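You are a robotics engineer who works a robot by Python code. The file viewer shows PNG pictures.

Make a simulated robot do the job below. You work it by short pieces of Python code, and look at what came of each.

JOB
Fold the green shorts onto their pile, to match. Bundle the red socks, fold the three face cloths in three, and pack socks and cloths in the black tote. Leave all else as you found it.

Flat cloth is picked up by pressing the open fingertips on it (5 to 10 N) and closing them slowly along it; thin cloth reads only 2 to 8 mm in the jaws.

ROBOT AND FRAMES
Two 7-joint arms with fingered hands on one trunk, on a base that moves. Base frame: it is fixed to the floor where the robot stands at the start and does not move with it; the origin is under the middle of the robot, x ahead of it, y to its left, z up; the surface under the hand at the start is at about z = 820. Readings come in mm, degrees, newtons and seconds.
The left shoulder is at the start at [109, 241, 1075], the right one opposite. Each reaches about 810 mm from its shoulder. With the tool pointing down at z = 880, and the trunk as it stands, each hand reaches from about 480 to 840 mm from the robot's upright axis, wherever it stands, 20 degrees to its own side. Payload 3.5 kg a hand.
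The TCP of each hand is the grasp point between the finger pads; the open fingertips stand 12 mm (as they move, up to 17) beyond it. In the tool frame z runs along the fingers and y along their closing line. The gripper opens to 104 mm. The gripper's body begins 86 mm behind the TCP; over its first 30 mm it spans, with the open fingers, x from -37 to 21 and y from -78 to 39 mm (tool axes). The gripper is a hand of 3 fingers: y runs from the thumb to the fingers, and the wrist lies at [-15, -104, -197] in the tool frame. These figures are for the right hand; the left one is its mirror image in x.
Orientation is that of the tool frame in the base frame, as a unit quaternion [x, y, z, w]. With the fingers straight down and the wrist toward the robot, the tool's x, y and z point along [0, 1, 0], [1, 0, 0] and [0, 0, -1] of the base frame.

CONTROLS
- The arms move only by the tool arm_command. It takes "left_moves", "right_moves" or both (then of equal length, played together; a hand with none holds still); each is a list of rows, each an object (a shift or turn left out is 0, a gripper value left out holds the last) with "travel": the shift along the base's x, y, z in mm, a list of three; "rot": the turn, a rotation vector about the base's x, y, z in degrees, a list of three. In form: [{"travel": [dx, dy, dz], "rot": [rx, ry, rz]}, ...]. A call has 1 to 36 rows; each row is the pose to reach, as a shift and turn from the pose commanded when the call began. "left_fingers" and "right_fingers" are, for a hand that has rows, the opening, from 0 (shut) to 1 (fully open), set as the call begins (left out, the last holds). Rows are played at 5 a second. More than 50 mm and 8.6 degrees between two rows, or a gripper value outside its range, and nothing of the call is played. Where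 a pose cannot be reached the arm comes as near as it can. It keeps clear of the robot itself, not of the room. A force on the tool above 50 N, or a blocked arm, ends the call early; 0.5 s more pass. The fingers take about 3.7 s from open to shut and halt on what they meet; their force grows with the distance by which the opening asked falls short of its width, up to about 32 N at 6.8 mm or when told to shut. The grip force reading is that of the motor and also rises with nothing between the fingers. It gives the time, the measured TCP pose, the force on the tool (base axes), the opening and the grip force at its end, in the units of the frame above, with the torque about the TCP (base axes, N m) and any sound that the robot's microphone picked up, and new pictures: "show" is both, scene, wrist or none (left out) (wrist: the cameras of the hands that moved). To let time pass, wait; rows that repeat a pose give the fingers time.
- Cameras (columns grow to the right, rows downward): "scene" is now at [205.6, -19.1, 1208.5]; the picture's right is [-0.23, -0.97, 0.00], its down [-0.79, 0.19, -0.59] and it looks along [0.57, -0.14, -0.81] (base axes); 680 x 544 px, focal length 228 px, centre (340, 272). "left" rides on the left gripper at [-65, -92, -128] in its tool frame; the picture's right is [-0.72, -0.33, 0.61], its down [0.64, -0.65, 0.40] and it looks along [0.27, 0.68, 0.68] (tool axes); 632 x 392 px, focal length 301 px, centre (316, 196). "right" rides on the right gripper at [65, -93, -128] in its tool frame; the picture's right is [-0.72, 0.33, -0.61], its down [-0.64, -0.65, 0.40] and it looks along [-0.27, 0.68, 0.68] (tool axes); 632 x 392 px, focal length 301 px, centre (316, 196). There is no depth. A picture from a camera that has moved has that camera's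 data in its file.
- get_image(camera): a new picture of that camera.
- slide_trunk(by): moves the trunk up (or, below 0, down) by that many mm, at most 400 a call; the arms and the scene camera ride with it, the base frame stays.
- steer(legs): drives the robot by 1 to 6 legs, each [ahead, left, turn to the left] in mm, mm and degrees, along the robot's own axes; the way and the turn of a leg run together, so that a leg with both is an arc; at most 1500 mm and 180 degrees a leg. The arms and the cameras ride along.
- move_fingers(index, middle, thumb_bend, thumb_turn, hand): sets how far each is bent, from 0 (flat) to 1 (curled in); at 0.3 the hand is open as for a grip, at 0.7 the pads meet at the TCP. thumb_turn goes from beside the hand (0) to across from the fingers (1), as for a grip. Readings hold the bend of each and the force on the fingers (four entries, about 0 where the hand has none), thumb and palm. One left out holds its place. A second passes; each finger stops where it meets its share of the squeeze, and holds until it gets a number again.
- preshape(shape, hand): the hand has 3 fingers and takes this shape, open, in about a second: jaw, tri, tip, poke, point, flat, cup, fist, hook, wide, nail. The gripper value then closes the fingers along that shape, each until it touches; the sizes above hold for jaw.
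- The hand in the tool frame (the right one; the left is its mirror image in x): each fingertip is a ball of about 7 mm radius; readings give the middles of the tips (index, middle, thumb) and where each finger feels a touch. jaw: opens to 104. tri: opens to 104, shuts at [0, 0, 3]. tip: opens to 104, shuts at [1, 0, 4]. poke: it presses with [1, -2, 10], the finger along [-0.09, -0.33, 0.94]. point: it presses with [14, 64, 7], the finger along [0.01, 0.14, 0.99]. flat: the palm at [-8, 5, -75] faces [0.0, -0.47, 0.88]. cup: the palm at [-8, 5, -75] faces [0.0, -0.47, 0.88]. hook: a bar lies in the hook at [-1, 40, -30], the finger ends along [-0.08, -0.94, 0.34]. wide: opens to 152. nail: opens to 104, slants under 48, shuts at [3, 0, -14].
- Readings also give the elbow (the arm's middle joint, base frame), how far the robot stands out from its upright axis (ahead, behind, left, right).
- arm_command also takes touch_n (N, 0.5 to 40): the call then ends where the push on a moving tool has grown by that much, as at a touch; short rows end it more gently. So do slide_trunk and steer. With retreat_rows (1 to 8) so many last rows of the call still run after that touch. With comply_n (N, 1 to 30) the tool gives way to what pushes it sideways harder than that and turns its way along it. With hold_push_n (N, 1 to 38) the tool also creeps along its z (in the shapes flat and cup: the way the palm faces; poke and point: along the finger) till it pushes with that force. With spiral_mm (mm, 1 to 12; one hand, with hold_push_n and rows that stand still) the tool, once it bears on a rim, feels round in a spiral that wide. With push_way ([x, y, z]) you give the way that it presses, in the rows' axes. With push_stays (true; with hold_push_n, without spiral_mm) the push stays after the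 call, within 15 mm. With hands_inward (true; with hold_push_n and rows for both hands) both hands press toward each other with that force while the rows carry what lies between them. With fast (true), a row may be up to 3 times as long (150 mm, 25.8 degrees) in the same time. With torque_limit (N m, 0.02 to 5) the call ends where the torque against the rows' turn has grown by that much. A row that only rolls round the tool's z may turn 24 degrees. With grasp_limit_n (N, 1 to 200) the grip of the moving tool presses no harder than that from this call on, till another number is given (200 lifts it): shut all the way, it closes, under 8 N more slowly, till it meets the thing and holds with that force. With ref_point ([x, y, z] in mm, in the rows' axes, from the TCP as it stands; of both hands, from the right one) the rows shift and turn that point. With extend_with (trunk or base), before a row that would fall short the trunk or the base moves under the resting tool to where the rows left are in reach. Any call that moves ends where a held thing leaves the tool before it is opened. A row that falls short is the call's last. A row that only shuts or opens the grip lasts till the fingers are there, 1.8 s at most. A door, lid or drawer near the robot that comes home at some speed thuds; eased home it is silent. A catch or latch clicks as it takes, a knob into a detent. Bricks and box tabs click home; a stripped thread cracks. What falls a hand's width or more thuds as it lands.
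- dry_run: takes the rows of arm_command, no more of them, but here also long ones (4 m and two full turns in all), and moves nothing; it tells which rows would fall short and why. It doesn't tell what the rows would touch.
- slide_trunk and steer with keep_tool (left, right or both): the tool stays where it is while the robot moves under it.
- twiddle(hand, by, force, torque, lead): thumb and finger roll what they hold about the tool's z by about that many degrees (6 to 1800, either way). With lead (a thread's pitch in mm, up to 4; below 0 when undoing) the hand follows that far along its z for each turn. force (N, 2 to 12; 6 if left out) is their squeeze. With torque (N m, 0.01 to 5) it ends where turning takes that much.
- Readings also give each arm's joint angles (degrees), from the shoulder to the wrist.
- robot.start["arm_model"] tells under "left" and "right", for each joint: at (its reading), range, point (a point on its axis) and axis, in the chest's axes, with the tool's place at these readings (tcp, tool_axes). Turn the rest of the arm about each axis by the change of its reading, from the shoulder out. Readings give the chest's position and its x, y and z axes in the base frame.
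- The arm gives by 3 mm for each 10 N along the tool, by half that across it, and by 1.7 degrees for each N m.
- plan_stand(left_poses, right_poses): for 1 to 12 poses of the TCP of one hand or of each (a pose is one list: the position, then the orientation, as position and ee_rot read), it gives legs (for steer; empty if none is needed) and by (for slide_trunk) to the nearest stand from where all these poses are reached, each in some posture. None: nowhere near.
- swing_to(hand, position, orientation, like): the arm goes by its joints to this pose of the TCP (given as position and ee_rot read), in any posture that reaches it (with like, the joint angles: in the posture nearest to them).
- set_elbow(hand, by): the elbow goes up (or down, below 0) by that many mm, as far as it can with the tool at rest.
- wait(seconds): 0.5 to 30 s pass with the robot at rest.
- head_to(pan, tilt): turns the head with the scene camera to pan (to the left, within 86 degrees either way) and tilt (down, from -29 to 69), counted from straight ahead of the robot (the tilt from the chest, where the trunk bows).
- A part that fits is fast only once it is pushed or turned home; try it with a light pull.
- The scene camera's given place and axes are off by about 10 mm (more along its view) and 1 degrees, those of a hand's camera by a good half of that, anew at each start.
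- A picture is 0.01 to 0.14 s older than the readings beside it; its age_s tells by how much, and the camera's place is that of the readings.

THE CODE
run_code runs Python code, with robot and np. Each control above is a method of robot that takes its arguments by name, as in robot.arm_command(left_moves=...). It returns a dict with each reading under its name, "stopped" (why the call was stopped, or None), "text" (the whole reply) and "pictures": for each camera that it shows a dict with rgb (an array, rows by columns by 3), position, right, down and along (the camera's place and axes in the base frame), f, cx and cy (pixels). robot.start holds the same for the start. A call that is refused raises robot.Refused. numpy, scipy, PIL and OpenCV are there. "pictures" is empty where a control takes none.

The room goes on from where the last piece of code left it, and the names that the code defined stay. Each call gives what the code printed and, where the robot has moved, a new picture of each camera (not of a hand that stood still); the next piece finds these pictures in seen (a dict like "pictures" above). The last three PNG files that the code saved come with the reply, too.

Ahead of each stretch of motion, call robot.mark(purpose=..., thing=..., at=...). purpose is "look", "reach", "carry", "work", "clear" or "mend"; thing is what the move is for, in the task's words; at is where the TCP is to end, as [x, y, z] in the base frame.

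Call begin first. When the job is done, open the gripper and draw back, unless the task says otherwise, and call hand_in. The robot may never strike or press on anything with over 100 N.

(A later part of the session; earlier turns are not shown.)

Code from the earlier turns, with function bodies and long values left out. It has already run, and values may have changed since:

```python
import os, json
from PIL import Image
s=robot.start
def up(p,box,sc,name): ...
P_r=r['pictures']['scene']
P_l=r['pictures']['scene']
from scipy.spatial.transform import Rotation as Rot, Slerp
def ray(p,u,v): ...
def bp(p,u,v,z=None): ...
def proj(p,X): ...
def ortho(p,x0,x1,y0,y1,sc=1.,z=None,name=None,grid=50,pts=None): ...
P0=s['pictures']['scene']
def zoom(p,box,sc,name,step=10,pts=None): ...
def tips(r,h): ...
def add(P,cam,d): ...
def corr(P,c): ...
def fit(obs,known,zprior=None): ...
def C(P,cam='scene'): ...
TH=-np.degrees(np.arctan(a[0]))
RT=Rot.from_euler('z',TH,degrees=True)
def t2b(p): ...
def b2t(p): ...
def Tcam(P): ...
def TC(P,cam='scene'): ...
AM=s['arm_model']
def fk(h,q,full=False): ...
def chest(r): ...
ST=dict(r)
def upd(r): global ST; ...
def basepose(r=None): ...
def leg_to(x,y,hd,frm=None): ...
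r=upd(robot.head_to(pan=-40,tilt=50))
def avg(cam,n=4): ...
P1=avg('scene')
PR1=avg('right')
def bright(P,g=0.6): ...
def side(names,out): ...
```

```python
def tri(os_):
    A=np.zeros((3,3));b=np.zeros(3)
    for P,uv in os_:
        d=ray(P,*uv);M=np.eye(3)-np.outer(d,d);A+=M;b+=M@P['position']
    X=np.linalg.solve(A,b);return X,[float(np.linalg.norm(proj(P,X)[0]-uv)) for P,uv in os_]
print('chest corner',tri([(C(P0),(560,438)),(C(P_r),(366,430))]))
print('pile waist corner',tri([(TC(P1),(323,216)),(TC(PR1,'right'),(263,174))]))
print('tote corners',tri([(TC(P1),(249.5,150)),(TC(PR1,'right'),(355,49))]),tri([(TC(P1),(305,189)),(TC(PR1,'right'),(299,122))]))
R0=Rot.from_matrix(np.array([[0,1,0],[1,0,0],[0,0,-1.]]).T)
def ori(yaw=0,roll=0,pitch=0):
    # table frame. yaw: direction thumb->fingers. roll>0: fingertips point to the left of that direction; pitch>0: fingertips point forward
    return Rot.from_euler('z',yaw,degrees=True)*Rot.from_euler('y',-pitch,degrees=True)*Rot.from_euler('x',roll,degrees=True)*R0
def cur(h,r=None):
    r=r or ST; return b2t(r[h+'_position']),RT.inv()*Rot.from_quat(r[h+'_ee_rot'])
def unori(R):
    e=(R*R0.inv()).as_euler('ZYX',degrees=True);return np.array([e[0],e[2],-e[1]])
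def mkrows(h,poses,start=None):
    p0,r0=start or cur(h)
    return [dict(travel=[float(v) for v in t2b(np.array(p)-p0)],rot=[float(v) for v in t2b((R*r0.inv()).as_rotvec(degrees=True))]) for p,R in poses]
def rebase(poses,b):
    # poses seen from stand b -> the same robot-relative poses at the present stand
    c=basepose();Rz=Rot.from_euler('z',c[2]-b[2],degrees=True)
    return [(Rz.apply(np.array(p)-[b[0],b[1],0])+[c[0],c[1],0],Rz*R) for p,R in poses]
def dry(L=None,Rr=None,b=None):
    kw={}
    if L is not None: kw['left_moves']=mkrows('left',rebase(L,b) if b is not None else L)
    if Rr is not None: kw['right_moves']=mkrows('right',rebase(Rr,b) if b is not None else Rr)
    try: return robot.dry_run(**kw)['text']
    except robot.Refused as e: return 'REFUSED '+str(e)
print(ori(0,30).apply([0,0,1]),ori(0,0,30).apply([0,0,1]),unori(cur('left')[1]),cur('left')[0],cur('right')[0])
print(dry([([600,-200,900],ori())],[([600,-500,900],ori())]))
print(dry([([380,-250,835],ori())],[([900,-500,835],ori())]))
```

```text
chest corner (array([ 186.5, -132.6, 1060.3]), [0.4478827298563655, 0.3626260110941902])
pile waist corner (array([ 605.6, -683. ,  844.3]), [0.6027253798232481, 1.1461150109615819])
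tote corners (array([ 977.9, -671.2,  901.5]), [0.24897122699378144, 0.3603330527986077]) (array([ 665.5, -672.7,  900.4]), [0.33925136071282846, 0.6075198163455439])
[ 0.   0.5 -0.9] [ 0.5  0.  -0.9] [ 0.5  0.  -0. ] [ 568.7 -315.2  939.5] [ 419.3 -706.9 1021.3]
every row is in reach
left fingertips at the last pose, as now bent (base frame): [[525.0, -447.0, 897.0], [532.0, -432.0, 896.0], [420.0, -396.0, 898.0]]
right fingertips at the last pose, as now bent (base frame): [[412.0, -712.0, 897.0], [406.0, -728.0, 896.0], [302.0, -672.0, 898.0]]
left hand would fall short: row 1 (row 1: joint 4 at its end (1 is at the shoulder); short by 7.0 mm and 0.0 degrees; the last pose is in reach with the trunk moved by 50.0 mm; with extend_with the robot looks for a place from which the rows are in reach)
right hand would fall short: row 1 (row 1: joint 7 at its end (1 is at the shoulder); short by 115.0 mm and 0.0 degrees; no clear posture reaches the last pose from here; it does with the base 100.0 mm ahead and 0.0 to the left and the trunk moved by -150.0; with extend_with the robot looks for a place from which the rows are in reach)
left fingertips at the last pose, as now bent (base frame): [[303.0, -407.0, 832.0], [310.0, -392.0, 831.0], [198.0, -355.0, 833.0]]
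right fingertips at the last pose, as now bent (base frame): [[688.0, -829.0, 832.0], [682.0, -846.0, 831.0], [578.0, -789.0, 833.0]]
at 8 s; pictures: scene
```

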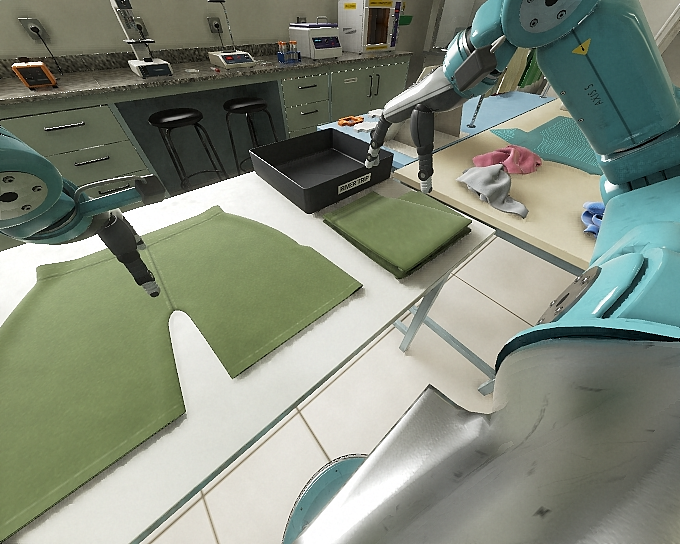

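```python
def rodr(a,t):
    K=np.array([[0,-a[2],a[1]],[a[2],0,-a[0]],[-a[1],a[0],0]]);return np.eye(3)+np.sin(t)*K+(1-np.cos(t))*K@K
_AM={h:dict(p=np.array(AM[h]['point']),a=np.array(AM[h]['axis'])/np.linalg.norm(AM[h]['axis'],axis=1)[:,None],at=np.array(AM[h]['at']),rg=np.array(AM[h]['range']),tcp=np.array(AM[h]['tcp']),A=np.array(AM[h]['tool_axes']).T) for h in AM}
def fk(h,q,full=False):
    m=_AM[h];R=np.eye(3);t=np.zeros(3);pts=np.zeros((7,3));axs=np.zeros((7,3));d=np.radians(q-m['at'])
    for i in range(7):
        p=R@m['p'][i]+t;a=R@m['a'][i];pts[i]=p;axs[i]=a
        Ri=rodr(a,d[i]);R=Ri@R;t=Ri@(t-p)+p
    P=R@m['tcp']+t;A=R@m['A']
    return (P,A,pts,axs) if full else (P,A)
def chestT(b=None,tr=None):
    # chest pose in the table frame for stand b; tr=(x,z,bow) in the robot frame
    if b is None and tr is None:
        c,M=chest(ST);return b2t(c),RT.inv().as_matrix()@M
    b=basepose() if b is None else b
    tr=trunk() if tr is None else tr
    Rz=Rot.from_euler('z',b[2],degrees=True)
    return Rz.apply([tr[0],0,tr[1]])+[b[0],b[1],0],(Rz*Rot.from_euler('y',tr[2],degrees=True)).as_matrix()
def trunk():
    c,M=chestT();b=basepose();d=Rot.from_euler('z',-b[2],degrees=True).apply(c-[b[0],b[1],0]);return (d[0],d[2],np.degrees(np.arcsin(-M[2,0])))
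def ik(h,p,R,q0,cm,it=40,mg=3):
    c,M=cm;pt=M.T@(np.array(p)-c);At=M.T@R.as_matrix();q=np.array(q0,float);rg=_AM[h]['rg'];lo=rg[:,0]+mg;hi=rg[:,1]-mg
    for k in range(it):
        P,A,pts,axs=fk(h,q,True)
        E=At@A.T;w=np.array([E[2,1]-E[1,2],E[0,2]-E[2,0],E[1,0]-E[0,1]])/2;sn=np.linalg.norm(w);an=np.arctan2(sn,(np.trace(E)-1)/2);w=w/max(sn,1e-9)*an
        e=np.concatenate([(pt-P)/300,w])
        if np.linalg.norm(e)<1.5e-3:break
        J=np.vstack([np.cross(axs,P-pts).T/300,axs.T]);W=np.ones(7)
        for _ in range(3):
            Jw=J*W;dq=np.degrees(W*(Jw.T@np.linalg.solve(Jw@Jw.T+2e-3*np.eye(6),e)))
            bad=((q<=lo+1e-6)&(dq<0))|((q>=hi-1e-6)&(dq>0))
            if not bad.any():break
            W[bad]=0
        m=np.abs(dq).max()
        q=np.clip(q+dq*min(1,25/max(m,1e-9)),lo,hi)
    return q,float(np.linalg.norm(pt-P)),float(np.degrees(an)),pts@M.T+c
rng=np.random.default_rng(0)
def iks(h,p,R,cm,n=30):
    rg=_AM[h]['rg'];out=[]
    for _ in range(n):
        q,e,a,pts=ik(h,p,R,rng.uniform(rg[:,0],rg[:,1]),cm,60)
        if e<2 and a<1: out.append((q,pts,np.minimum(q-rg[:,0],rg[:,1]-q).min()))
    return sorted(out,key=lambda o:-o[2])
print(trunk())
import time;t=time.time()
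for h,p,b in (('left',[415,0,835],(0,-370,45)),('right',[825,-115,835],(0,-370,45)),('left',[415,-595,835],(0,-725,45)),('right',[825,-480,835],(0,-725,45))):
    print(h,p,b)
    for q,pts,m in iks(h,p,ori(),chestT(b))[:6]:print('  ',q,'elbow',pts[3],round(m))
print(time.time()-t)
```

```text
(np.float64(89.23019781916715), np.float64(1079.9), np.float64(14.489347466955982))
left [415, 0, 835] (0, -370, 45)
   [ 89.8  19.3 -79.5  96.7  57.2 -65.1  33.4] elbow [  56.9  130.6 1005.3] 42
   [ 81.8  17.2 -69.4  96.7  52.2 -72.   28.2] elbow [ 57.6 117.8 970.1] 40
   [  98.    20.1  -89.8   96.7 -118.3   58.  -141.7] elbow [  58.4  137.1 1041.7] 30
   [  86.6   18.7  -75.5   96.6 -124.7   67.9 -148.5] elbow [ 57.  126.3 991.3] 23
   [  65.7    7.5  -47.9   96.6 -141.6   86.3 -166. ] elbow [ 68.5  64.7 900.7] 6
   [  63.3    5.3  -44.5   96.7 -144.3   88.4 -168.8] elbow [ 71.6  52.8 891.4] 3
right [825, -115, 835] (0, -370, 45)
   [ 90.5   5.4  25.5  22.1 -43.3 -64.7  34. ] elbow [ 485.2 -282.3 1027.8] 20
   [ 102.6   20.2 -102.7   22.1   71.4  -59.6   56.4] elbow [ 508.7 -311.6 1058.6] 20
   [ 90.2  13.8 -20.9  22.   -0.7 -68.1  43.2] elbow [ 497.8 -300.  1028. ] 20
   [ 90.6   5.3  25.9  21.9 -43.8 -64.5  34. ] elbow [ 485.3 -282.2 1028.3] 20
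   [ 106.6   18.3 -126.9   21.9   93.9  -55.1   57. ] elbow [ 506.4 -307.1 1068.3] 20
   [ 104.1   19.6 -111.7   21.8   79.7  -58.    56.8] elbow [ 507.8 -309.8 1062.3] 20
left [415, -595, 835] (0, -725, 45)
   [ 84.4 -11.7 -83.8  99.7  39.2 -85.2  60.8] elbow [ 162.8 -348.2  978.3] 11
   [ 120.9  -15.9 -109.2   99.6   61.3  -55.    86.6] elbow [ 177.3 -361.5 1145.7] 7
   [ 55.2 -20.  -64.2  99.6  12.9 -99.2  32.5] elbow [ 130.1 -435.   874.8] 3
   [ 55.2 -20.  -64.2  99.6  12.9 -99.2  32.5] elbow [ 130.1 -435.   874.8] 3
   [ 55.2 -20.  -64.2  99.6  12.9 -99.3  32.5] elbow [ 130.1 -435.   874.8] 3
   [ 55.1 -20.  -64.2  99.6  12.9 -99.3  32.5] elbow [ 130.  -435.   874.7] 3
right [825, -480, 835] (0, -725, 45)
   [ 102.4   25.2  -98.7   30.7 -114.3   61.7 -120. ] elbow [ 520.9 -689.8 1060.1] 29
   [ 103.5   25.  -102.9   30.7 -110.8   60.7 -119.5] elbow [ 520.7 -689.1 1063.4] 29
   [ 90.   21.6 -46.8  30.6  23.1 -70.7  49.9] elbow [ 512.4 -682.4 1021.8] 29
   [ 85.7  14.6 -13.8  30.6  -5.5 -72.1  40.7] elbow [ 498.7 -664.3 1006.6] 29
   [ 107.    23.8 -117.7   30.5   81.9  -57.1   61.5] elbow [ 519.  -685.1 1074.1] 28
   [ 104.8   24.6 -108.5   30.5 -106.    59.4 -119.1] elbow [ 520.1 -687.5 1067.5] 28
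0.7884435653686523
at 8 s; pictures: none, as the robot has not moved
```

```python
def interp(poses,start,step=40,ang=7.5):
    out=[];p0,r0=start
    for p,R in poses:
        p=np.array(p,float);w=(R*r0.inv()).as_rotvec()
        n=max(1,int(np.ceil(max(np.linalg.norm(p-p0)/step,np.degrees(np.linalg.norm(w))/ang))))
        for i in range(1,n+1): out.append((p0+(p-p0)*i/n,Rot.from_rotvec(w*i/n)*r0))
        p0,r0=p,R
    return out
def track(h,poses,q0,cm,verbose=True,every=1):
    q=np.array(q0,float);worst=0
    for i,(p,R) in enumerate(poses):
        q,e,a,pts=ik(h,p,R,q,cm);worst=max(worst,e+a*5)
        if verbose and (i%every==0 or i==len(poses)-1):print(h[0],i,np.array(p),unori(R),q,'err %.0f %.0f'%(e,a),'elb',pts[3])
    return q,worst
cm=chestT((0,0,0))
for p in ([450,-100,835],[600,-100,835],[700,-250,835],[600,100,835]):
  for yaw in (-90,-45,0,45,90,135):
    so=[o for o in iks('right',p,ori(yaw),cm,25) if o[1][3][2]>960]
    A=[o for o in so if o[0][5]>0];B=[o for o in so if o[0][5]<0]
    print(p,yaw,'| q6>0',(A[0][0].round(),round(A[0][2])) if A else None,'| q6<0',(B[0][0].round(),round(B[0][2])) if B else None)
```

```text
[450, -100, 835] -90 | q6>0 (array([ 113.,    9., -108.,  102.,  -84.,  109.,    0.]), 6) | q6<0 (array([ 142.,  -10., -140.,  102.,  125.,  -74.,  168.]), 4)
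[450, -100, 835] -45 | q6>0 (array([ 120.,   15., -113.,  122., -105.,   99.,  -29.]), 16) | q6<0 (array([ 107.,   19., -101.,  122.,   67., -112.,  147.]), 3)
[450, -100, 835] 0 | q6>0 None | q6<0 (array([ 132.,   25., -127.,  136.,   52.,  -70.,  121.]), 8)
[450, -100, 835] 45 | q6>0 (array([ 113.,   49., -109.,  133., -124.,   50., -128.]), 11) | q6<0 (array([-62., 132.,  66., 133.,  56., -47.,  54.]), 4)
[450, -100, 835] 90 | q6>0 (array([-53., 138.,  53., 115., -56.,  32., 137.]), 9) | q6<0 (array([ 128.,   41., -129.,  115.,  126.,  -31.,  -44.]), 18)
[450, -100, 835] 135 | q6>0 (array([101.,  35., -93.,  95., -57.,  77.,  99.]), 38) | q6<0 (array([ 79.,  31., -62.,  95., 105., -96., -72.]), 19)
[600, -100, 835] -90 | q6>0 (array([ 114.,   -3., -118.,   57.,  -87.,  102.,  -35.]), 13) | q6<0 (array([ 118.,   -6., -127.,   57.,  102.,  -97.,  145.]), 17)
[600, -100, 835] -45 | q6>0 (array([ 119.,   10., -118.,   88., -106.,   85.,  -56.]), 29) | q6<0 (array([  91.,   15.,  -80.,   88.,   41., -110.,  108.]), 5)
[600, -100, 835] 0 | q6>0 (array([ 107.,   30., -102.,  102., -127.,   71.,  -98.]), 37) | q6<0 (array([ 138.,   11., -144.,  102.,   68.,  -39.,  104.]), 3)
[600, -100, 835] 45 | q6>0 (array([  83.,   36.,  -68.,   95., -113.,   64., -169.]), 3) | q6<0 (array([ 128.,   28., -132.,   95.,   97.,  -23.,   19.]), 15)
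[600, -100, 835] 90 | q6>0 (array([ 93.,  29., -78.,  70., -72.,  70., 125.]), 45) | q6<0 (array([ 110.,   28., -109.,   70.,  134.,  -56.,  -64.]), 30)
[600, -100, 835] 135 | q6>0 (array([ 105.,   -1., -122.,   17.,  -27.,  100.,   60.]), 15) | q6<0 (array([ 104.,   -1., -121.,   17.,  152., -100., -119.]), 12)
[700, -250, 835] -90 | q6>0 (array([ 95., -11.,  13.,  11., 128.,  96., -85.]), 9) | q6<0 (array([ 104.,   -6., -137.,   11.,  100.,  -91.,  106.]), 9)
[700, -250, 835] -45 | q6>0 (array([ 109.,   26., -107.,   69., -118.,   78.,  -85.]), 37) | q6<0 (array([103.,  27., -97.,  69.,  54., -82.,  92.]), 33)
[700, -250, 835] 0 | q6>0 (array([  85.,   37.,  -66.,   77., -130.,   68., -142.]), 30) | q6<0 (array([-63., 144.,  60.,  77.,  75., -44.,  53.]), 3)
[700, -250, 835] 45 | q6>0 (array([ 93.,  36., -74.,  57., -85.,  59., 149.]), 23) | q6<0 (array([ 105.,   37., -102.,   57.,  117.,  -49.,  -35.]), 45)
[700, -250, 835] 90 | q6>0 None | q6<0 None
[700, -250, 835] 135 | q6>0 None | q6<0 None
[600, 100, 835] -90 | q6>0 None | q6<0 None
[600, 100, 835] -45 | q6>0 None | q6<0 None
[600, 100, 835] 0 | q6>0 None | q6<0 (array([ 95.,  -6., -86.,  70.,  44., -83.,  78.]), 17)
[600, 100, 835] 45 | q6>0 (array([ 120.,   -2., -123.,   73.,  -85.,   31., -145.]), 21) | q6<0 (array([ 81.,  -0., -63.,  73.,  47., -71.,  18.]), 23)
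[600, 100, 835] 90 | q6>0 (array([ 114.,   -9., -130.,   43.,  -16.,   50.,  114.]), 14) | q6<0 (array([ 94.,  -5., -76.,  43., 100., -66., -49.]), 18)
[600, 100, 835] 135 | q6>0 None | q6<0 None
at 8 s; pictures: none, as the robot has not moved
```

```python
def short(t):
    return ' | '.join(l[:150] for l in t.split('\n') if 'fingertips' not in l)
def upz(p,dz): return [p[0],p[1],p[2]+dz]
LD=[435,-596,850];RD=[805,-481,850]
for hd in (25,35,45):
  for x,y in ((0,-680),(0,-740),(40,-740)):
    b=(x,y,hd)
    L=[(upz(LD,100),ori(5,0)),(LD,ori(5,15))];Rr=[(upz(RD,100),ori(10,20)),(RD,ori(10,35))]
    print(b,short(dry(L,Rr,b)))
```

```text
(0, -680, 25) right hand would fall short: row 1, 2 (row 1: joint 1, 2 at its end (1 is at the shoulder); short by 90.0 mm and 4.0 degrees; another posture of the a
(0, -740, 25) right hand would fall short: row 1, 2 (row 1: joint 2 at its end (1 is at the shoulder); short by 145.0 mm and 7.0 degrees; the last pose is in reach 
(40, -740, 25) right hand would fall short: row 1, 2 (row 1: joint 1, 2 at its end (1 is at the shoulder); short by 123.0 mm and 6.0 degrees; another posture of the 
(0, -680, 35) every row is in reach
(0, -740, 35) every row is in reach
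(40, -740, 35) right hand would fall short: row 1, 2 (row 1: joint 1, 2 at its end (1 is at the shoulder); short by 22.0 mm and 2.0 degrees; another posture of the a
(0, -680, 45) left hand would fall short: row 2 (row 2: joint 2 at its end (1 is at the shoulder); short by 84.0 mm and 13.0 degrees; no clear posture reaches the l
(0, -740, 45) every row is in reach
(40, -740, 45) every row is in reach
at 8 s; pictures: scene
```

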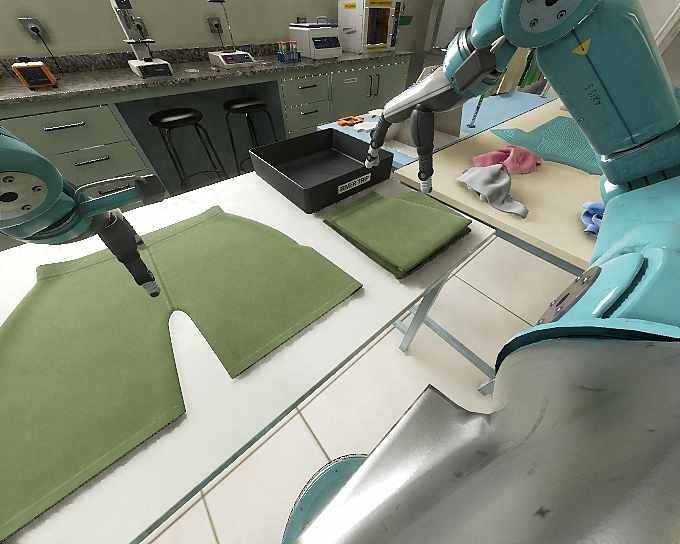

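```python
def swingpath(h,q0,q1,cm,n=10):
    c,M=cm
    for i in range(n+1):
        q=np.array(q0)+(np.array(q1)-q0)*i/n;P,A,pts,_=fk(h,q,True)
        print(i,c+M@P,'z',np.round(M@A[:,2],2).tolist(),'elb',c+M@pts[3],'wr',c+M@pts[5])
S1=(0,-262,29)
cm=chestT(S1);q0=np.array(ST['right_joint angles'])
for like in ([100,25,-90,40,-114,62,-120],[100,25,-90,40,66,-62,60]):
    q,e,a,pts=ik('right',[770,-150,930],ori(-10),like,cm);print(q,e,a)
    swingpath('right',q0,q,cm)
```

```text
[ 112.2   26.6  -94.2   59.9 -119.    81.7 -106. ] 0.07425316889151964 0.0060631103779346515
0 [ 549.3 -399.6 1021.4] z [-0.0, 0.0, -1.0] elb [ 376.2 -673.4 1056.6] wr [ 465.7 -463.6 1218.8]
1 [ 577.3 -394.6  999. ] z [-0.12, 0.16, -0.98] elb [ 384.1 -664.  1026.3] wr [ 508.6 -478.5 1194.7]
2 [ 602.9 -377.   971.5] z [-0.21, 0.29, -0.93] elb [ 398.2 -646.3 1000. ] wr [ 550.  -477.9 1164.1]
3 [ 624.7 -346.5  942.7] z [-0.3, 0.37, -0.88] elb [ 417.3 -621.2  980.5] wr [ 587.7 -459.3 1132.4]
4 [ 641.5 -305.8  915.9] z [-0.37, 0.41, -0.83] elb [ 439.3 -589.9  970.1] wr [ 619.3 -423.4 1104.9]
5 [ 653.7 -260.1  893.2] z [-0.42, 0.41, -0.81] elb [ 461.9 -554.4  970.1] wr [ 642.8 -374.5 1085.2]
6 [ 663.8 -215.9  876.2] z [-0.44, 0.37, -0.82] elb [ 482.8 -516.5  980.8] wr [ 657.1 -318.7 1074.8]
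7 [ 676.3 -179.5  866.5] z [-0.42, 0.3, -0.86] elb [ 499.7 -478.3 1001.7] wr [ 663.4 -263.  1073.6]
8 [ 696.5 -155.3  867.7] z [-0.34, 0.21, -0.92] elb [ 510.7 -441.7 1031.7] wr [ 664.6 -213.4 1081.3]
9 [ 728.1 -145.4  886. ] z [-0.2, 0.11, -0.97] elb [ 514.3 -408.3 1068.7] wr [ 664.2 -173.9 1098.5]
10 [ 769.9 -150.   930. ] z [0.0, -0.0, -1.0] elb [ 509.7 -379.3 1110.6] wr [ 664.4 -146.8 1127.3]
[112.2  26.6 -94.2  59.9  60.9 -81.7  74. ] 0.07410317740038364 0.006059858937217769
0 [ 549.3 -399.6 1021.4] z [-0.0, 0.0, -1.0] elb [ 376.2 -673.4 1056.6] wr [ 465.7 -463.6 1218.8]
1 [ 537.2 -312.  1047.9] z [-0.32, 0.59, -0.74] elb [ 384.1 -664.  1026.3] wr [ 508.6 -478.5 1194.7]
2 [ 548.6 -258.3 1121.6] z [-0.47, 0.88, -0.09] elb [ 398.2 -646.3 1000. ] wr [ 549.9 -477.9 1164.1]
3 [ 601.9 -244.8 1194.4] z [-0.27, 0.77, 0.58] elb [ 417.3 -621.2  980.5] wr [ 587.7 -459.3 1132.4]
4 [ 688.5 -245.8 1222. ] z [0.22, 0.46, 0.86] elb [ 439.3 -589.9  970.1] wr [ 619.3 -423.4 1104.9]
5 [ 777.2 -230.4 1191.1] z [0.74, 0.21, 0.64] elb [ 461.9 -554.4  970.1] wr [ 642.7 -374.5 1085.2]
6 [ 835.7 -191.6 1119.4] z [0.99, 0.13, 0.11] elb [ 482.8 -516.5  980.7] wr [ 657.1 -318.8 1074.8]
7 [ 851.1 -147.2 1036.4] z [0.89, 0.12, -0.44] elb [ 499.7 -478.3 1001.7] wr [ 663.4 -263.1 1073.7]
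8 [ 833.5 -120.3  967.9] z [0.57, 0.09, -0.82] elb [ 510.7 -441.7 1031.6] wr [ 664.6 -213.4 1081.4]
9 [ 802.1 -122.4  930. ] z [0.23, 0.03, -0.97] elb [ 514.3 -408.3 1068.6] wr [ 664.2 -173.9 1098.5]
10 [ 769.9 -150.   930. ] z [0.0, -0.0, -1.0] elb [ 509.8 -379.4 1110.5] wr [ 664.5 -146.8 1127.3]
at 8 s; pictures: none, as the robot has not moved
```

```python
def carry(pose,b1,b2):
    p,R=pose;Rz=Rot.from_euler('z',b2[2]-b1[2],degrees=True)
    return Rz.apply(np.array(p,float)-[b1[0],b1[1],0])+[b2[0],b2[1],0],Rz*R
S1=(15,-225,29);S2=(25,-640,39)
LA=([425,-1,836],ori(-6,-15));RA=([813,-108,836],ori(-8,0))
LB=([447,-100,965],ori(-8,-10));RB=([795,-140,915],ori(-8,5))
LC=carry(LB,S1,S2);RC=carry(RB,S1,S2);print(LC[0],RC[0])
LD=([447,-594,850],ori(6,25));RD=([791,-496,850],ori(8,35))
qL=ST['left_joint angles'];qR=[112,26,-94,60,61,-82,74]
qL,_=track('left',[LA,LB],qL,chestT(S1));qR,_=track('right',[RA,RB],qR,chestT(S1))
qL,_=track('left',[LC,LD],qL,chestT(S2));qR,_=track('right',[RC,RD],qR,chestT(S2))
print(short(dry([LA,LB],None,S1)));print(short(dry([LC,LD],None,S2)))
```

```text
[ 428.7 -441.9  965. ] [ 778.4 -420.8  915. ]
l 0 [425  -1 836] [ -6. -15.  -0.] [ 70.5  29.1 -62.7 120.   51.2 -75.2  48.5] err 0 0 elb [139.6 261.4 931.6]
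l 1 [ 447 -100  965] [ -8. -10.  -0.] [ 89.9   4.8 -60.1 111.7  56.6 -95.   58.5] err 0 0 elb [ 252.4  182.2 1012.3]
r 0 [ 813 -108  836] [-8.  0. -0.] [102.4  21.7 -95.8  46.9  58.3 -68.6  70.7] err 0 0 elb [ 521.8 -316.  1061.4]
r 1 [ 795 -140  915] [-8.  5. -0.] [110.2  35.3 -93.3  67.7  60.5 -75.4  75. ] err 0 0 elb [ 528.6 -387.7 1099.3]
l 0 [ 428.7 -441.9  965. ] [  2. -10.  -0.] [ 89.9   4.8 -60.1 111.7  56.6 -95.   58.5] err 0 0 elb [ 188.1 -197.8 1012.3]
l 1 [ 447 -594  850] [ 6. 25. -0.] [  92.   -20.   -95.4  103.5   38.2 -112.    75.3] err 82 4 elb [ 225.6 -335.2  941.6]
r 0 [ 778.4 -420.8  915. ] [ 2.  5. -0.] [110.2  35.3 -93.3  67.7  60.5 -75.4  75. ] err 0 0 elb [ 559.  -711.1 1099.3]
r 1 [ 791 -496  850] [ 8. 35. -0.] [ 94.1  63.7 -88.9  85.   65.8 -35.   76.4] err 0 0 elb [ 544.8 -860.1 1046.6]
every row is in reach
left hand would fall short: row 2 (row 2: joint 2 at its end (1 is at the shoulder); short by 54.0 mm and 10.0 degrees; no clear posture reaches the l
at 8 s; pictures: scene
```

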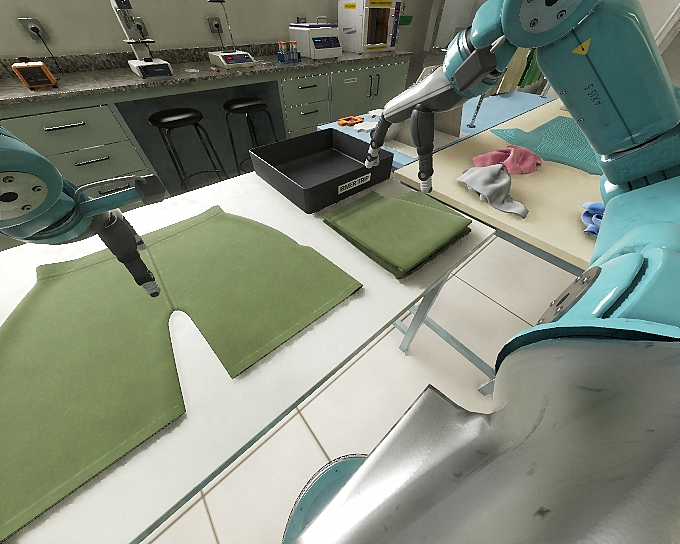

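```python
S1=(20,-255,27);S2=(25,-720,37)
LB=([450,-100,965],ori(-8,-8));RB=([797,-140,915],ori(-8,5))
LC=carry(LB,S1,S2);RC=carry(RB,S1,S2);print(LC[0],RC[0])
LD=([447,-594,850],ori(0,25));RD=([791,-496,850],ori(8,35))
qL=ST['left_joint angles'];qR=[112,26,-94,60,61,-82,74]
qL,_=track('left',[LA,LB],qL,chestT(S1));qR,_=track('right',[RA,RB],qR,chestT(S1))
qL,_=track('left',[LC,LD],qL,chestT(S2));qR,_=track('right',[RC,RD],qR,chestT(S2))
print(short(dry([LA,LB],None,S1)));print(short(dry([LC,LD],None,S2)))
```

```text
[ 421.6 -492.7  965. ] [ 770.2 -471.8  915. ]
l 0 [425  -1 836] [ -6. -15.  -0.] [ 68.9  36.9 -59.6 122.2  54.6 -73.   45.6] err 0 0 elb [127.2 250.7 937.6]
l 1 [ 450 -100  965] [-8. -8. -0.] [ 90.2  11.8 -59.  115.5  58.7 -95.7  57.3] err 0 0 elb [ 253.1  175.7 1015.2]
r 0 [ 813 -108  836] [-8.  0. -0.] [101.5   8.6 -94.8  30.2  59.8 -66.3  65.3] err 0 0 elb [ 502.6 -297.6 1056.8]
r 1 [ 797 -140  915] [-8.  5. -0.] [109.7  25.6 -92.9  58.9  60.8 -74.8  73.9] err 0 0 elb [ 525.9 -384.5 1099. ]
l 0 [ 421.6 -492.7  965. ] [ 2. -8. -0.] [ 90.2  11.8 -59.  115.5  58.7 -95.7  57.3] err 0 0 elb [ 179.8 -255.3 1015.2]
l 1 [ 447 -594  850] [ 0. 25. -0.] [  93.6  -18.4  -91.    97.    37.2 -104.7   62.6] err 0 0 elb [ 258.  -396.9 1022.2]
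r 0 [ 770.2 -471.8  915. ] [ 2.  5. -0.] [109.7  25.6 -92.9  58.9  60.8 -74.8  73.9] err 0 0 elb [ 545.7 -759.7 1099. ]
r 1 [ 791 -496  850] [ 8. 35. -0.] [ 94.3  46.4 -87.   72.8  62.1 -38.2  79.5] err 0 0 elb [ 556.1 -869.4 1035.9]
every row is in reach
every row is in reach
at 8 s; pictures: scene
```

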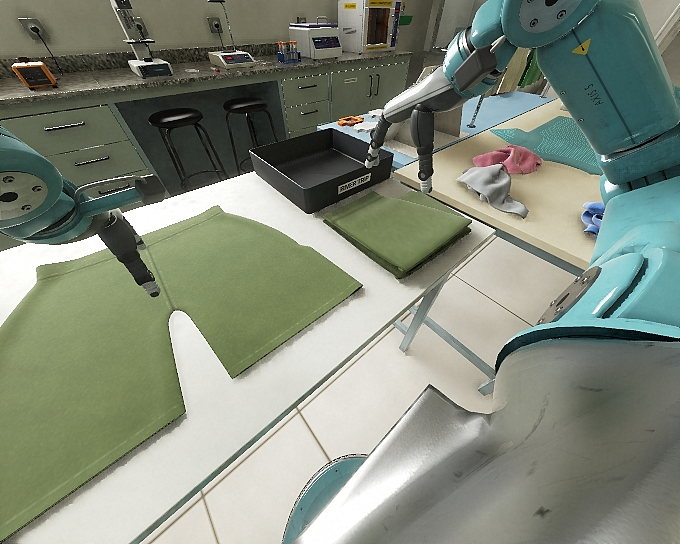

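```python
print('neighbour leg/bar',bp(TC(P1),480,390,0),bp(TC(P1),490,375,150),bp(TC(P1),420,318,150))
def mark(purpose,thing,at): robot.mark(purpose=purpose,thing=thing,at=[round(float(v),1) for v in t2b(at)])
def swing(h,p,R,like):
    return upd(robot.swing_to(hand=h,position=[float(v) for v in t2b(p)],orientation=[float(v) for v in (RT*R).as_quat()],like=[float(v) for v in like]))
def rep(r=None):
    r=r or ST
    for h in ('left','right'):
        p,R=cur(h,r);print(h,p,unori(R),'w',r[h+'_width'],'gf',r[h+'_gripper_force'],'F',b2t(r[h+'_ft_force']),'q',np.round(r[h+'_joint angles']),'elb',b2t(r[h+'_elbow']).round())
    print('base',basepose(r),'trunk',np.array(trunk()),r['trunk travel left (down, up)'],'clock',r['clock'])
mark('reach','green shorts',[813,-108,860])
upd(robot.steer(legs=[leg_to(*S1)]))
rep()
q,e,a,_=ik('right',[770,-150,990],ori(-8),[112,26,-94,60,61,-82,74],chestT());print(q,e,a)
try:
    swing('right',[770,-150,990],ori(-8),q)
except robot.Refused as ex: print('refused',ex)
rep()
```

```text
neighbour leg/bar [  -19.4 -1102.9     0. ] [    9.4 -1105.2   150. ] [  381.7 -1100.9   150. ]
left [523.5   4.6 939.3] [26.8  0.  -0.2] w 103.7 gf 0.0 F [ 0.8  0.2 -0.2] q [  93.   10.  -64.   99.   43. -106.   70.] elb [ 261.  169. 1025.]
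right [ 563.  -412.8 1021.3] [26.6  0.2 -0.1] w 103.7 gf 0.0 F [-0.6  0.2 -0.1] q [  12.   83.   41.  131.  -93.   95. -144.] elb [ 379. -680. 1056.]
base [  17.8 -255.9   26.8] trunk [  91.8 1079.8   14.5] [-174.0, 580.0] clock 10.0
[117.7  24.9 -91.8  61.7  63.9 -86.6  70.3] 0.1307389269566921 0.010710729552060313
left [523.3   4.7 939.5] [26.8  0.  -0. ] w 103.7 gf 0.2 F [0.2 0.2 0.2] q [  93.   10.  -64.   99.   43. -106.   70.] elb [ 260.  170. 1025.]
right [ 770.2 -149.8  990.1] [-8.  -0.3 -0. ] w 103.7 gf 0.0 F [0.4 0.6 1.6] q [116.  25. -88.  61.  61. -88.  69.] elb [ 521. -383. 1131.]
base [  17.8 -255.7   26.8] trunk [  91.7 1079.6   14.5] [-174.0, 580.0] clock 14.9
at 15 s; pictures: scene, right, left
```

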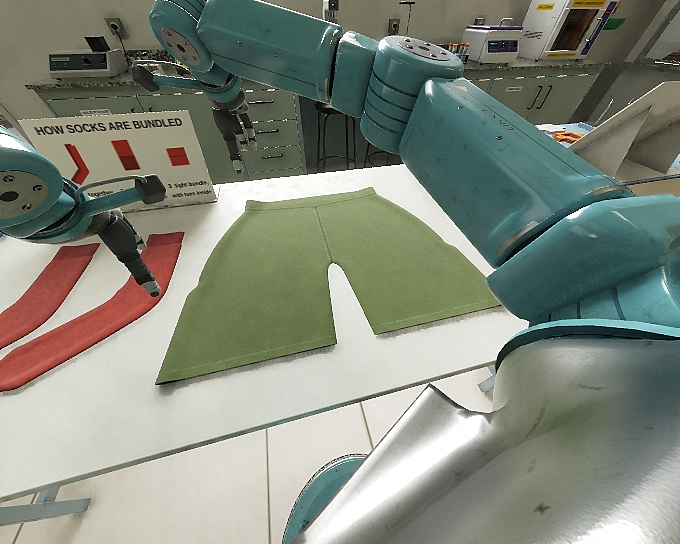

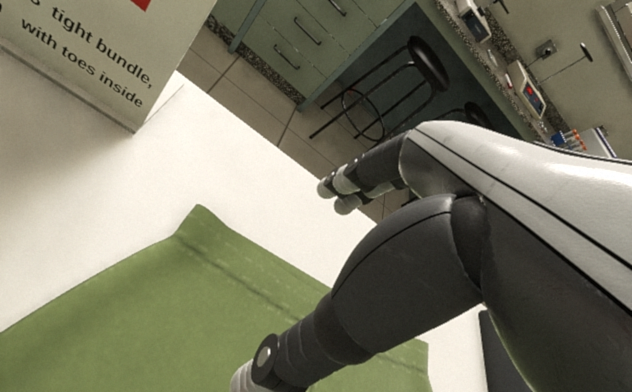

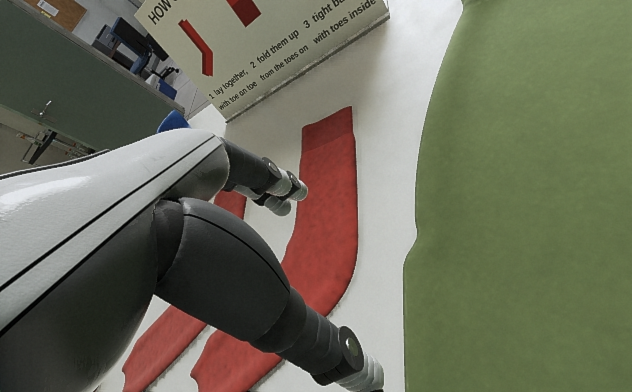

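```python
P2=avg('scene');PR2=avg('right');PL2=avg('left')
ortho(TC(P2),340,920,-660,80,1.5,z=826,name='a.png',grid=50,pts=[[425,-1],[813,-108]])
ortho(TC(PR2,'right'),700,920,-260,0,3,z=826,name='t1.png',grid=20,pts=[[813,-108]])
ortho(TC(P2),700,920,-260,0,3,z=826,name='t2.png',grid=20,pts=[[813,-108]])
side(['t1.png','t2.png'],'b.png')
print(tri([(TC(P2),(247,200)),(TC(PR2,'right'),(196,204))]),tri([(TC(P2),(245,211)),(TC(PR2,'right'),(175,234)),(TC(PL2,'left'),(462,8))]))
```

```text
(array([ 854.1, -106. ,  837.4]), [1.9317472321361662, 5.821704340473068]) (array([ 818.9, -102.1,  827.6]), [0.39812028187784837, 1.9707996351195578, 1.0547062606390758])
at 15 s; pictures: a.png, b.png
```

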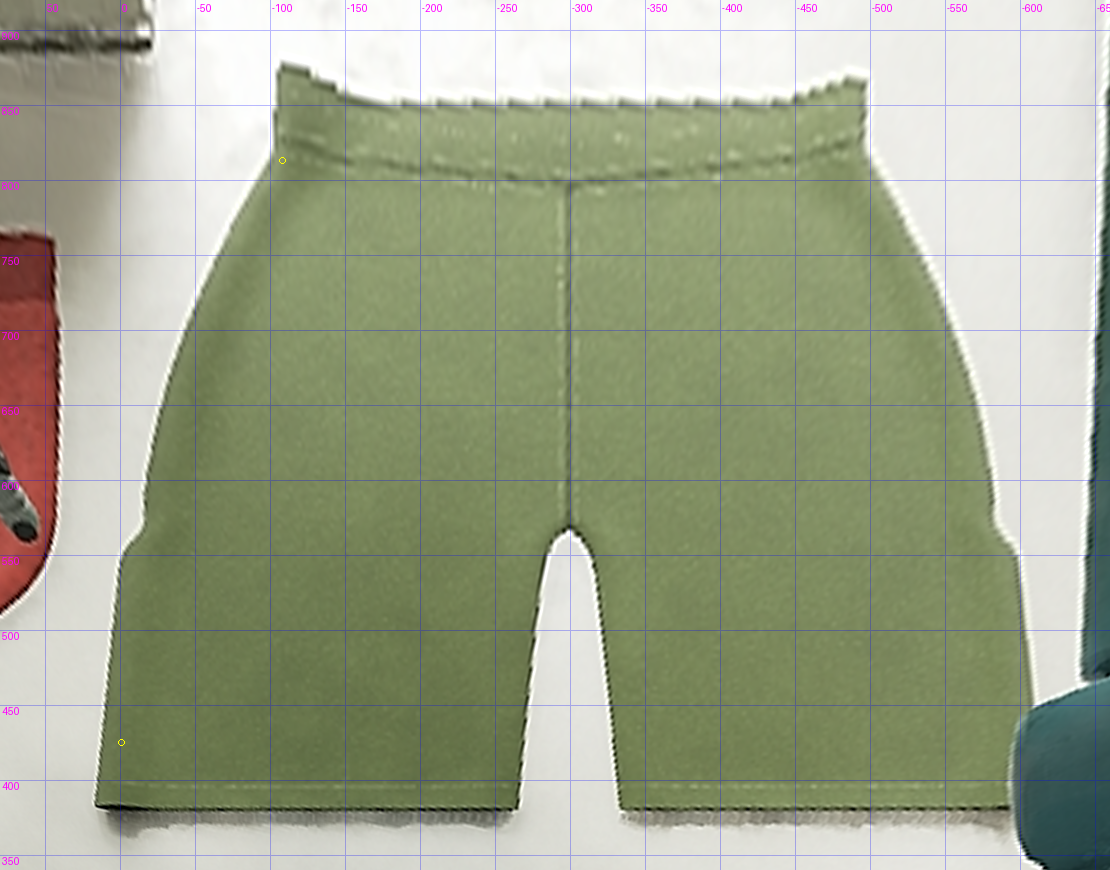

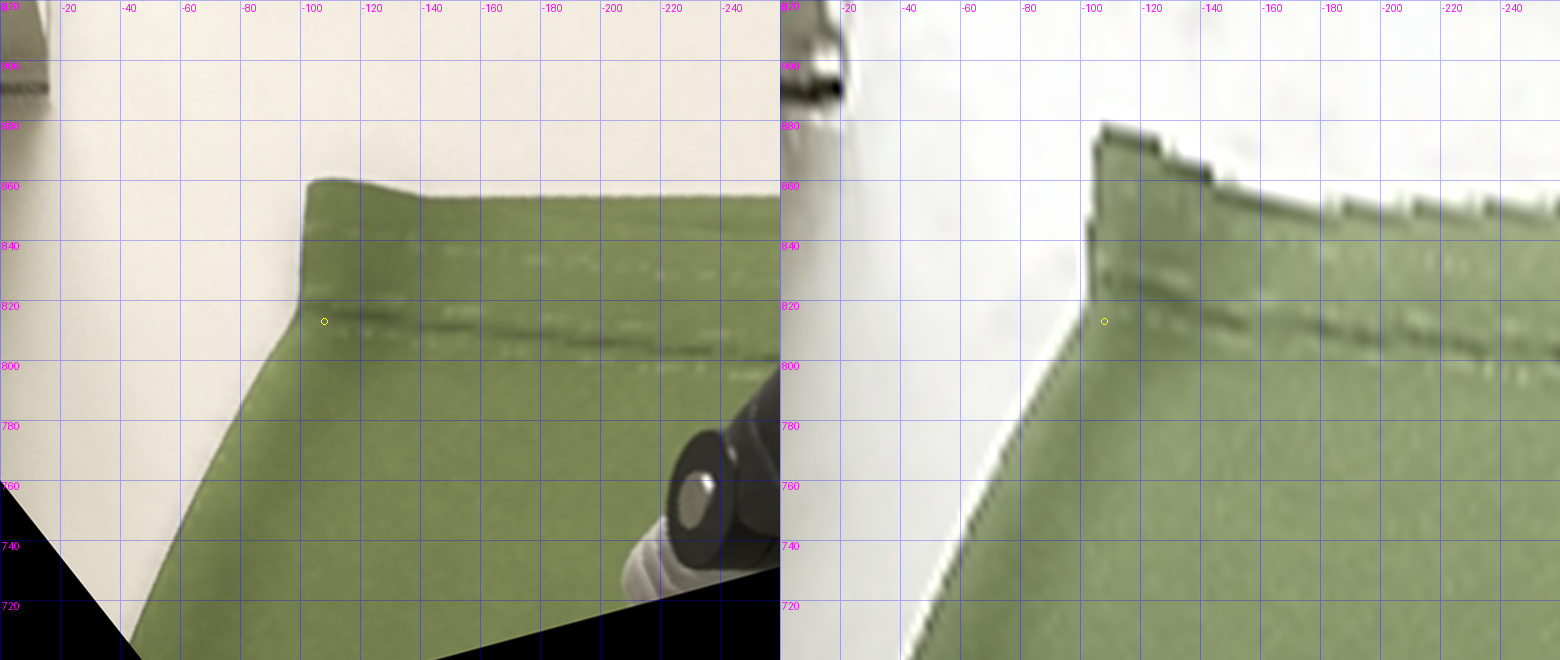

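```python
def both(L,Rr,step=40,ang=7.5,ease=False):
    st={'left':cur('left'),'right':cur('right')};W={h:w for h,w in (('left',L),('right',Rr)) if w is not None}
    out={h:[] for h in W};n=len(next(iter(W.values())))
    steps=step if isinstance(step,(list,tuple)) else [step]*n
    for i in range(n):
        k=1
        for h in W:
            if W[h][i] is None: continue
            p,R=W[h][i];p0,r0=st[h]
            k=max(k,int(np.ceil(max(np.linalg.norm(np.array(p)-p0)/steps[i],np.degrees((R*r0.inv()).magnitude())/ang)-1e-6)))
        for h in W:
            p0,r0=st[h];p,R=W[h][i] if W[h][i] is not None else st[h];p=np.array(p,float);w=(R*r0.inv()).as_rotvec()
            out[h]+=[(p0+(p-p0)*j/k,Rot.from_rotvec(w*j/k)*r0) for j in range(1,k+1)];st[h]=(p,R)
    return out
def play(out,lf=None,rf=None,check=True,force=False,**kw):
    a={h+'_moves':mkrows(h,out[h]) for h in out}
    if check:
        t=robot.dry_run(**a)['text']
        if 'every row is in reach' not in t:
            print('DRY:',short(t) if force else t)
            if not force: raise RuntimeError('not played')
    if lf is not None:a['left_fingers']=float(lf)
    if rf is not None:a['right_fingers']=float(rf)
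    r=upd(robot.arm_command(**a,**kw))
    ex=[l for l in r['text'].split('\n') if not l.startswith(('left_','right_','clock','trunk travel','robot x','stands out','chest ','head pan'))]
    if ex:print(ex)
    return r
def go(L=None,Rr=None,lf=None,rf=None,step=40,ang=7.5,**kw):
    return play(both(L,Rr,step,ang),lf,rf,**kw)
def shift(d,n,lf=None,rf=None,pad=0,**kw):
    # d: {hand: shift}; straight, n rows, then pad resting rows
    a={h+'_moves':[dict(travel=[float(x) for x in t2b(np.array(v,float)*min(1,j/n))]) for j in range(1,n+pad+1)] for h,v in d.items()}
    if lf is not None:a['left_fingers']=float(lf)
    if rf is not None:a['right_fingers']=float(rf)
    r=upd(robot.arm_command(**a,**kw))
    ex=[l for l in r['text'].split('\n') if not l.startswith(('left_','right_','clock','trunk travel','robot x','stands out','chest ','head pan'))]
    if ex:print(ex)
    return r
def ttips(h): return b2t(tips(ST,h))
mark('reach','green shorts',[812,-119,838])
go([([430,-7,885],ori(-5,-8)),([423,-6,852],ori(-5,-8))],[([808,-121,890],ori(-6,0)),([812,-119,856],ori(-6,0))],lf=.39,rf=.39,step=[16,12],ang=5)
rep();print(ttips('left'),ttips('right'))
shift({'left':[0,0,0],'right':[0,0,0]},5,hold_push_n=7)
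rep();print(ttips('left'),ttips('right'))
```

```text
["left joints allow a turn about the tool's z of: [210.0, -120.0]", "right joints allow a turn about the tool's z of: [10.0, -60.0]"]
left [423.2  -6.3 852. ] [-4.7 -8.2  0.1] w 39.6 gf 0.1 F [1.4 0.3 0.5] q [ 74.  34. -63. 125.  50. -81.  51.] elb [151. 247. 953.]
right [ 811.6 -118.9  856.1] [-5.7  0.3 -0.1] w 40.0 gf 0.0 F [0.1 0.6 1.2] q [102.  14. -89.  39.  55. -70.  64.] elb [ 513. -326. 1062.]
base [  17.7 -255.7   26.8] trunk [  91.4 1080.3   14.5] [-174.0, 580.0] clock 17.4
[[450.1 -15.6 848.5]
 [451.5   1.6 846.4]
 [395.1  -4.5 849.7]] [[ 839.5 -115.3  851.4]
 [ 837.1 -131.8  852. ]
 [ 783.1 -115.6  852.9]]
["left joints allow a turn about the tool's z of: [210.0, -120.0]", "right joints allow a turn about the tool's z of: [10.0, -60.0]"]
left [423.   -7.8 838. ] [-4.7 -8.2  0.1] w 39.6 gf 0.1 F [1.1 0.5 0.4] q [ 72.  34. -64. 125.  48. -80.  51.] elb [148. 245. 946.]
right [ 811.8 -118.7  848.7] [-5.7  0.3 -0.1] w 40.0 gf 0.1 F [0.1 0.4 1. ] q [101.  14. -89.  39.  55. -69.  64.] elb [ 512. -325. 1058.]
base [  17.8 -255.7   26.8] trunk [  91.5 1080.3   14.5] [-174.0, 580.0] clock 18.8
[[449.9 -17.1 834.5]
 [451.2   0.1 832.4]
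 [394.8  -6.  835.7]] [[ 839.7 -115.1  844. ]
 [ 837.4 -131.6  844.6]
 [ 783.3 -115.4  845.5]]
at 19 s; pictures: scene, right, left
```

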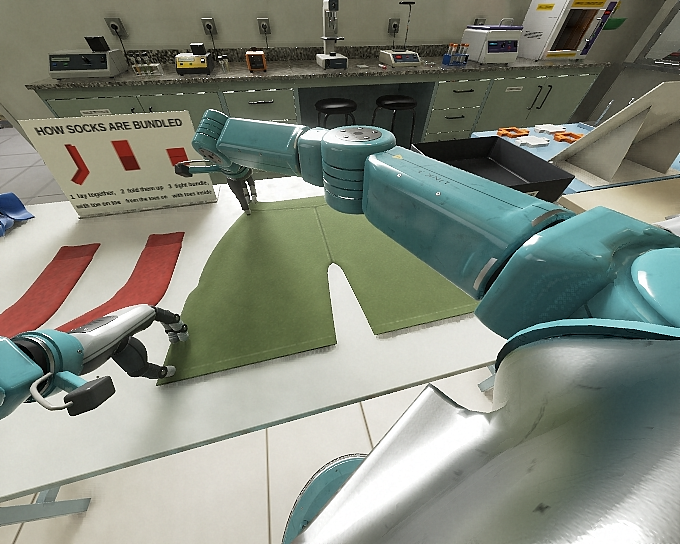

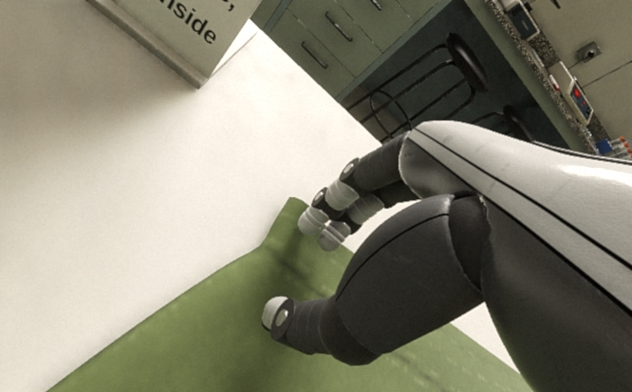

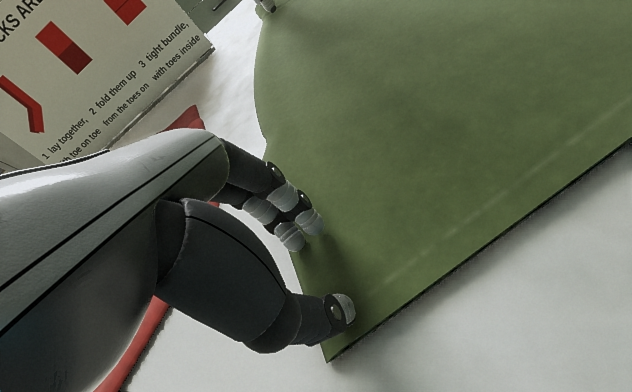

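```python
def clean(r):
    return [l for l in r['text'].split('\n') if not l.startswith(('left_','right_','clock','trunk travel','robot x','stands out','chest ','head pan','left joints','right joints'))]
def shift(d,n,lf=None,rf=None,pad=0,**kw):
    a={h+'_moves':[dict(travel=[float(x) for x in t2b(np.array(v,float)*min(1,j/n))]) for j in range(1,n+pad+1)] for h,v in d.items()}
    if lf is not None:a['left_fingers']=float(lf)
    if rf is not None:a['right_fingers']=float(rf)
    r=upd(robot.arm_command(**a,**kw))
    if clean(r):print(clean(r))
    return r
def play(out,lf=None,rf=None,check=True,force=False,**kw):
    a={h+'_moves':mkrows(h,out[h]) for h in out}
    if check:
        t=robot.dry_run(**a)['text']
        if 'every row is in reach' not in t:
            print('DRY:',short(t) if force else t)
            if not force: raise RuntimeError('not played')
    if lf is not None:a['left_fingers']=float(lf)
    if rf is not None:a['right_fingers']=float(rf)
    r=upd(robot.arm_command(**a,**kw))
    if clean(r):print(clean(r))
    return r
shift({'left':[0,0,0],'right':[0,0,0]},10,hold_push_n=7)
rep();print(ttips('left'),ttips('right'));print(ST['text'])
```

```text
left [423.1  -8.8 834.5] [-5.3 -7.9  0.5] w 40.0 gf 0.1 F [-0.1 -0.1  6.3] q [ 72.  34. -64. 125.  47. -79.  50.] elb [147. 245. 944.]
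right [ 811.3 -118.9  835.1] [-5.7  0.4 -0. ] w 40.0 gf 0.1 F [0.1 0.3 1.7] q [100.  14. -89.  39.  54. -68.  65.] elb [ 511. -325. 1051.]
base [  17.8 -255.7   26.8] trunk [  91.1 1080.3   14.4] [-174.0, 580.0] clock 21.1
[[450.  -18.4 831.2]
 [451.5  -1.2 829.2]
 [395.   -6.7 832. ]] [[ 839.2 -115.3  830.4]
 [ 836.8 -131.8  831. ]
 [ 782.8 -115.6  831.9]]
clock: 21.1
left_position: [385.8, -173.9, 834.5]
left_ee_rot: [0.857, 0.511, -0.057, 0.039]
left_ft_force: [-0.1, -0.1, 6.3]
left_mean force: [1.16, 0.22, 5.57]
left_torque: [0.04, -0.05, -0.02]
left_width: 40.0
left_gripper_force: 0.1
left_shape: jaw
left_bend: [0.55, 0.55, 0.55, 1.0]
left_finger forces: [0.1, 0.0, 0.1, 0.0, 0.0, 0.0]
left_fingertips: [[-6.5, 27.6, 4.5], [10.9, 27.5, 4.1], [-0.2, -28.2, 2.3]]
left_joint angles: [72.0, 34.0, -64.5, 125.1, 47.1, -79.1, 50.5]
left_elbow: [231.0, 168.0, 944.0]
right_position: [699.8, -427.3, 835.1]
right_ee_rot: [0.861, 0.509, 0.003, -0.002]
right_ft_force: [0.2, 0.2, 1.7]
right_mean force: [0.18, 0.28, 1.5]
right_torque: [-0.02, 0.09, -0.05]
right_width: 40.0
right_gripper_force: 0.1
right_shape: jaw
right_bend: [0.54, 0.55, 0.55, 1.0]
right_finger forces: [0.1, 0.0, 0.0, 0.0, 0.0, 0.0]
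right_fingertips: [[6.3, 27.4, 4.7], [-10.3, 26.7, 4.0], [0.4, -28.7, 3.2]]
right_joint angles: [99.7, 13.8, -88.8, 38.6, 54.1, -67.8, 65.2]
right_elbow: [343.0, -499.0, 1051.0]
left joints allow a turn about the tool's z of: [210.0, -120.0]
right joints allow a turn about the tool's z of: [10.0, -60.0]
trunk travel left (down, up): [-174.0, 580.0]
robot x, y, heading: [-83.8, -242.2, 3.7]
stands out: [820.0, 240.0, 460.0, 350.0]
chest position: [7.0, -235.3, 1080.3]
chest axes: [[0.9664, 0.0623, -0.2493], [-0.0644, 0.9979, 0.0], [0.2488, 0.0161, 0.9684]]
head pan, tilt: [-40.1, 50.0]
at 21 s; pictures: scene, right, left
```

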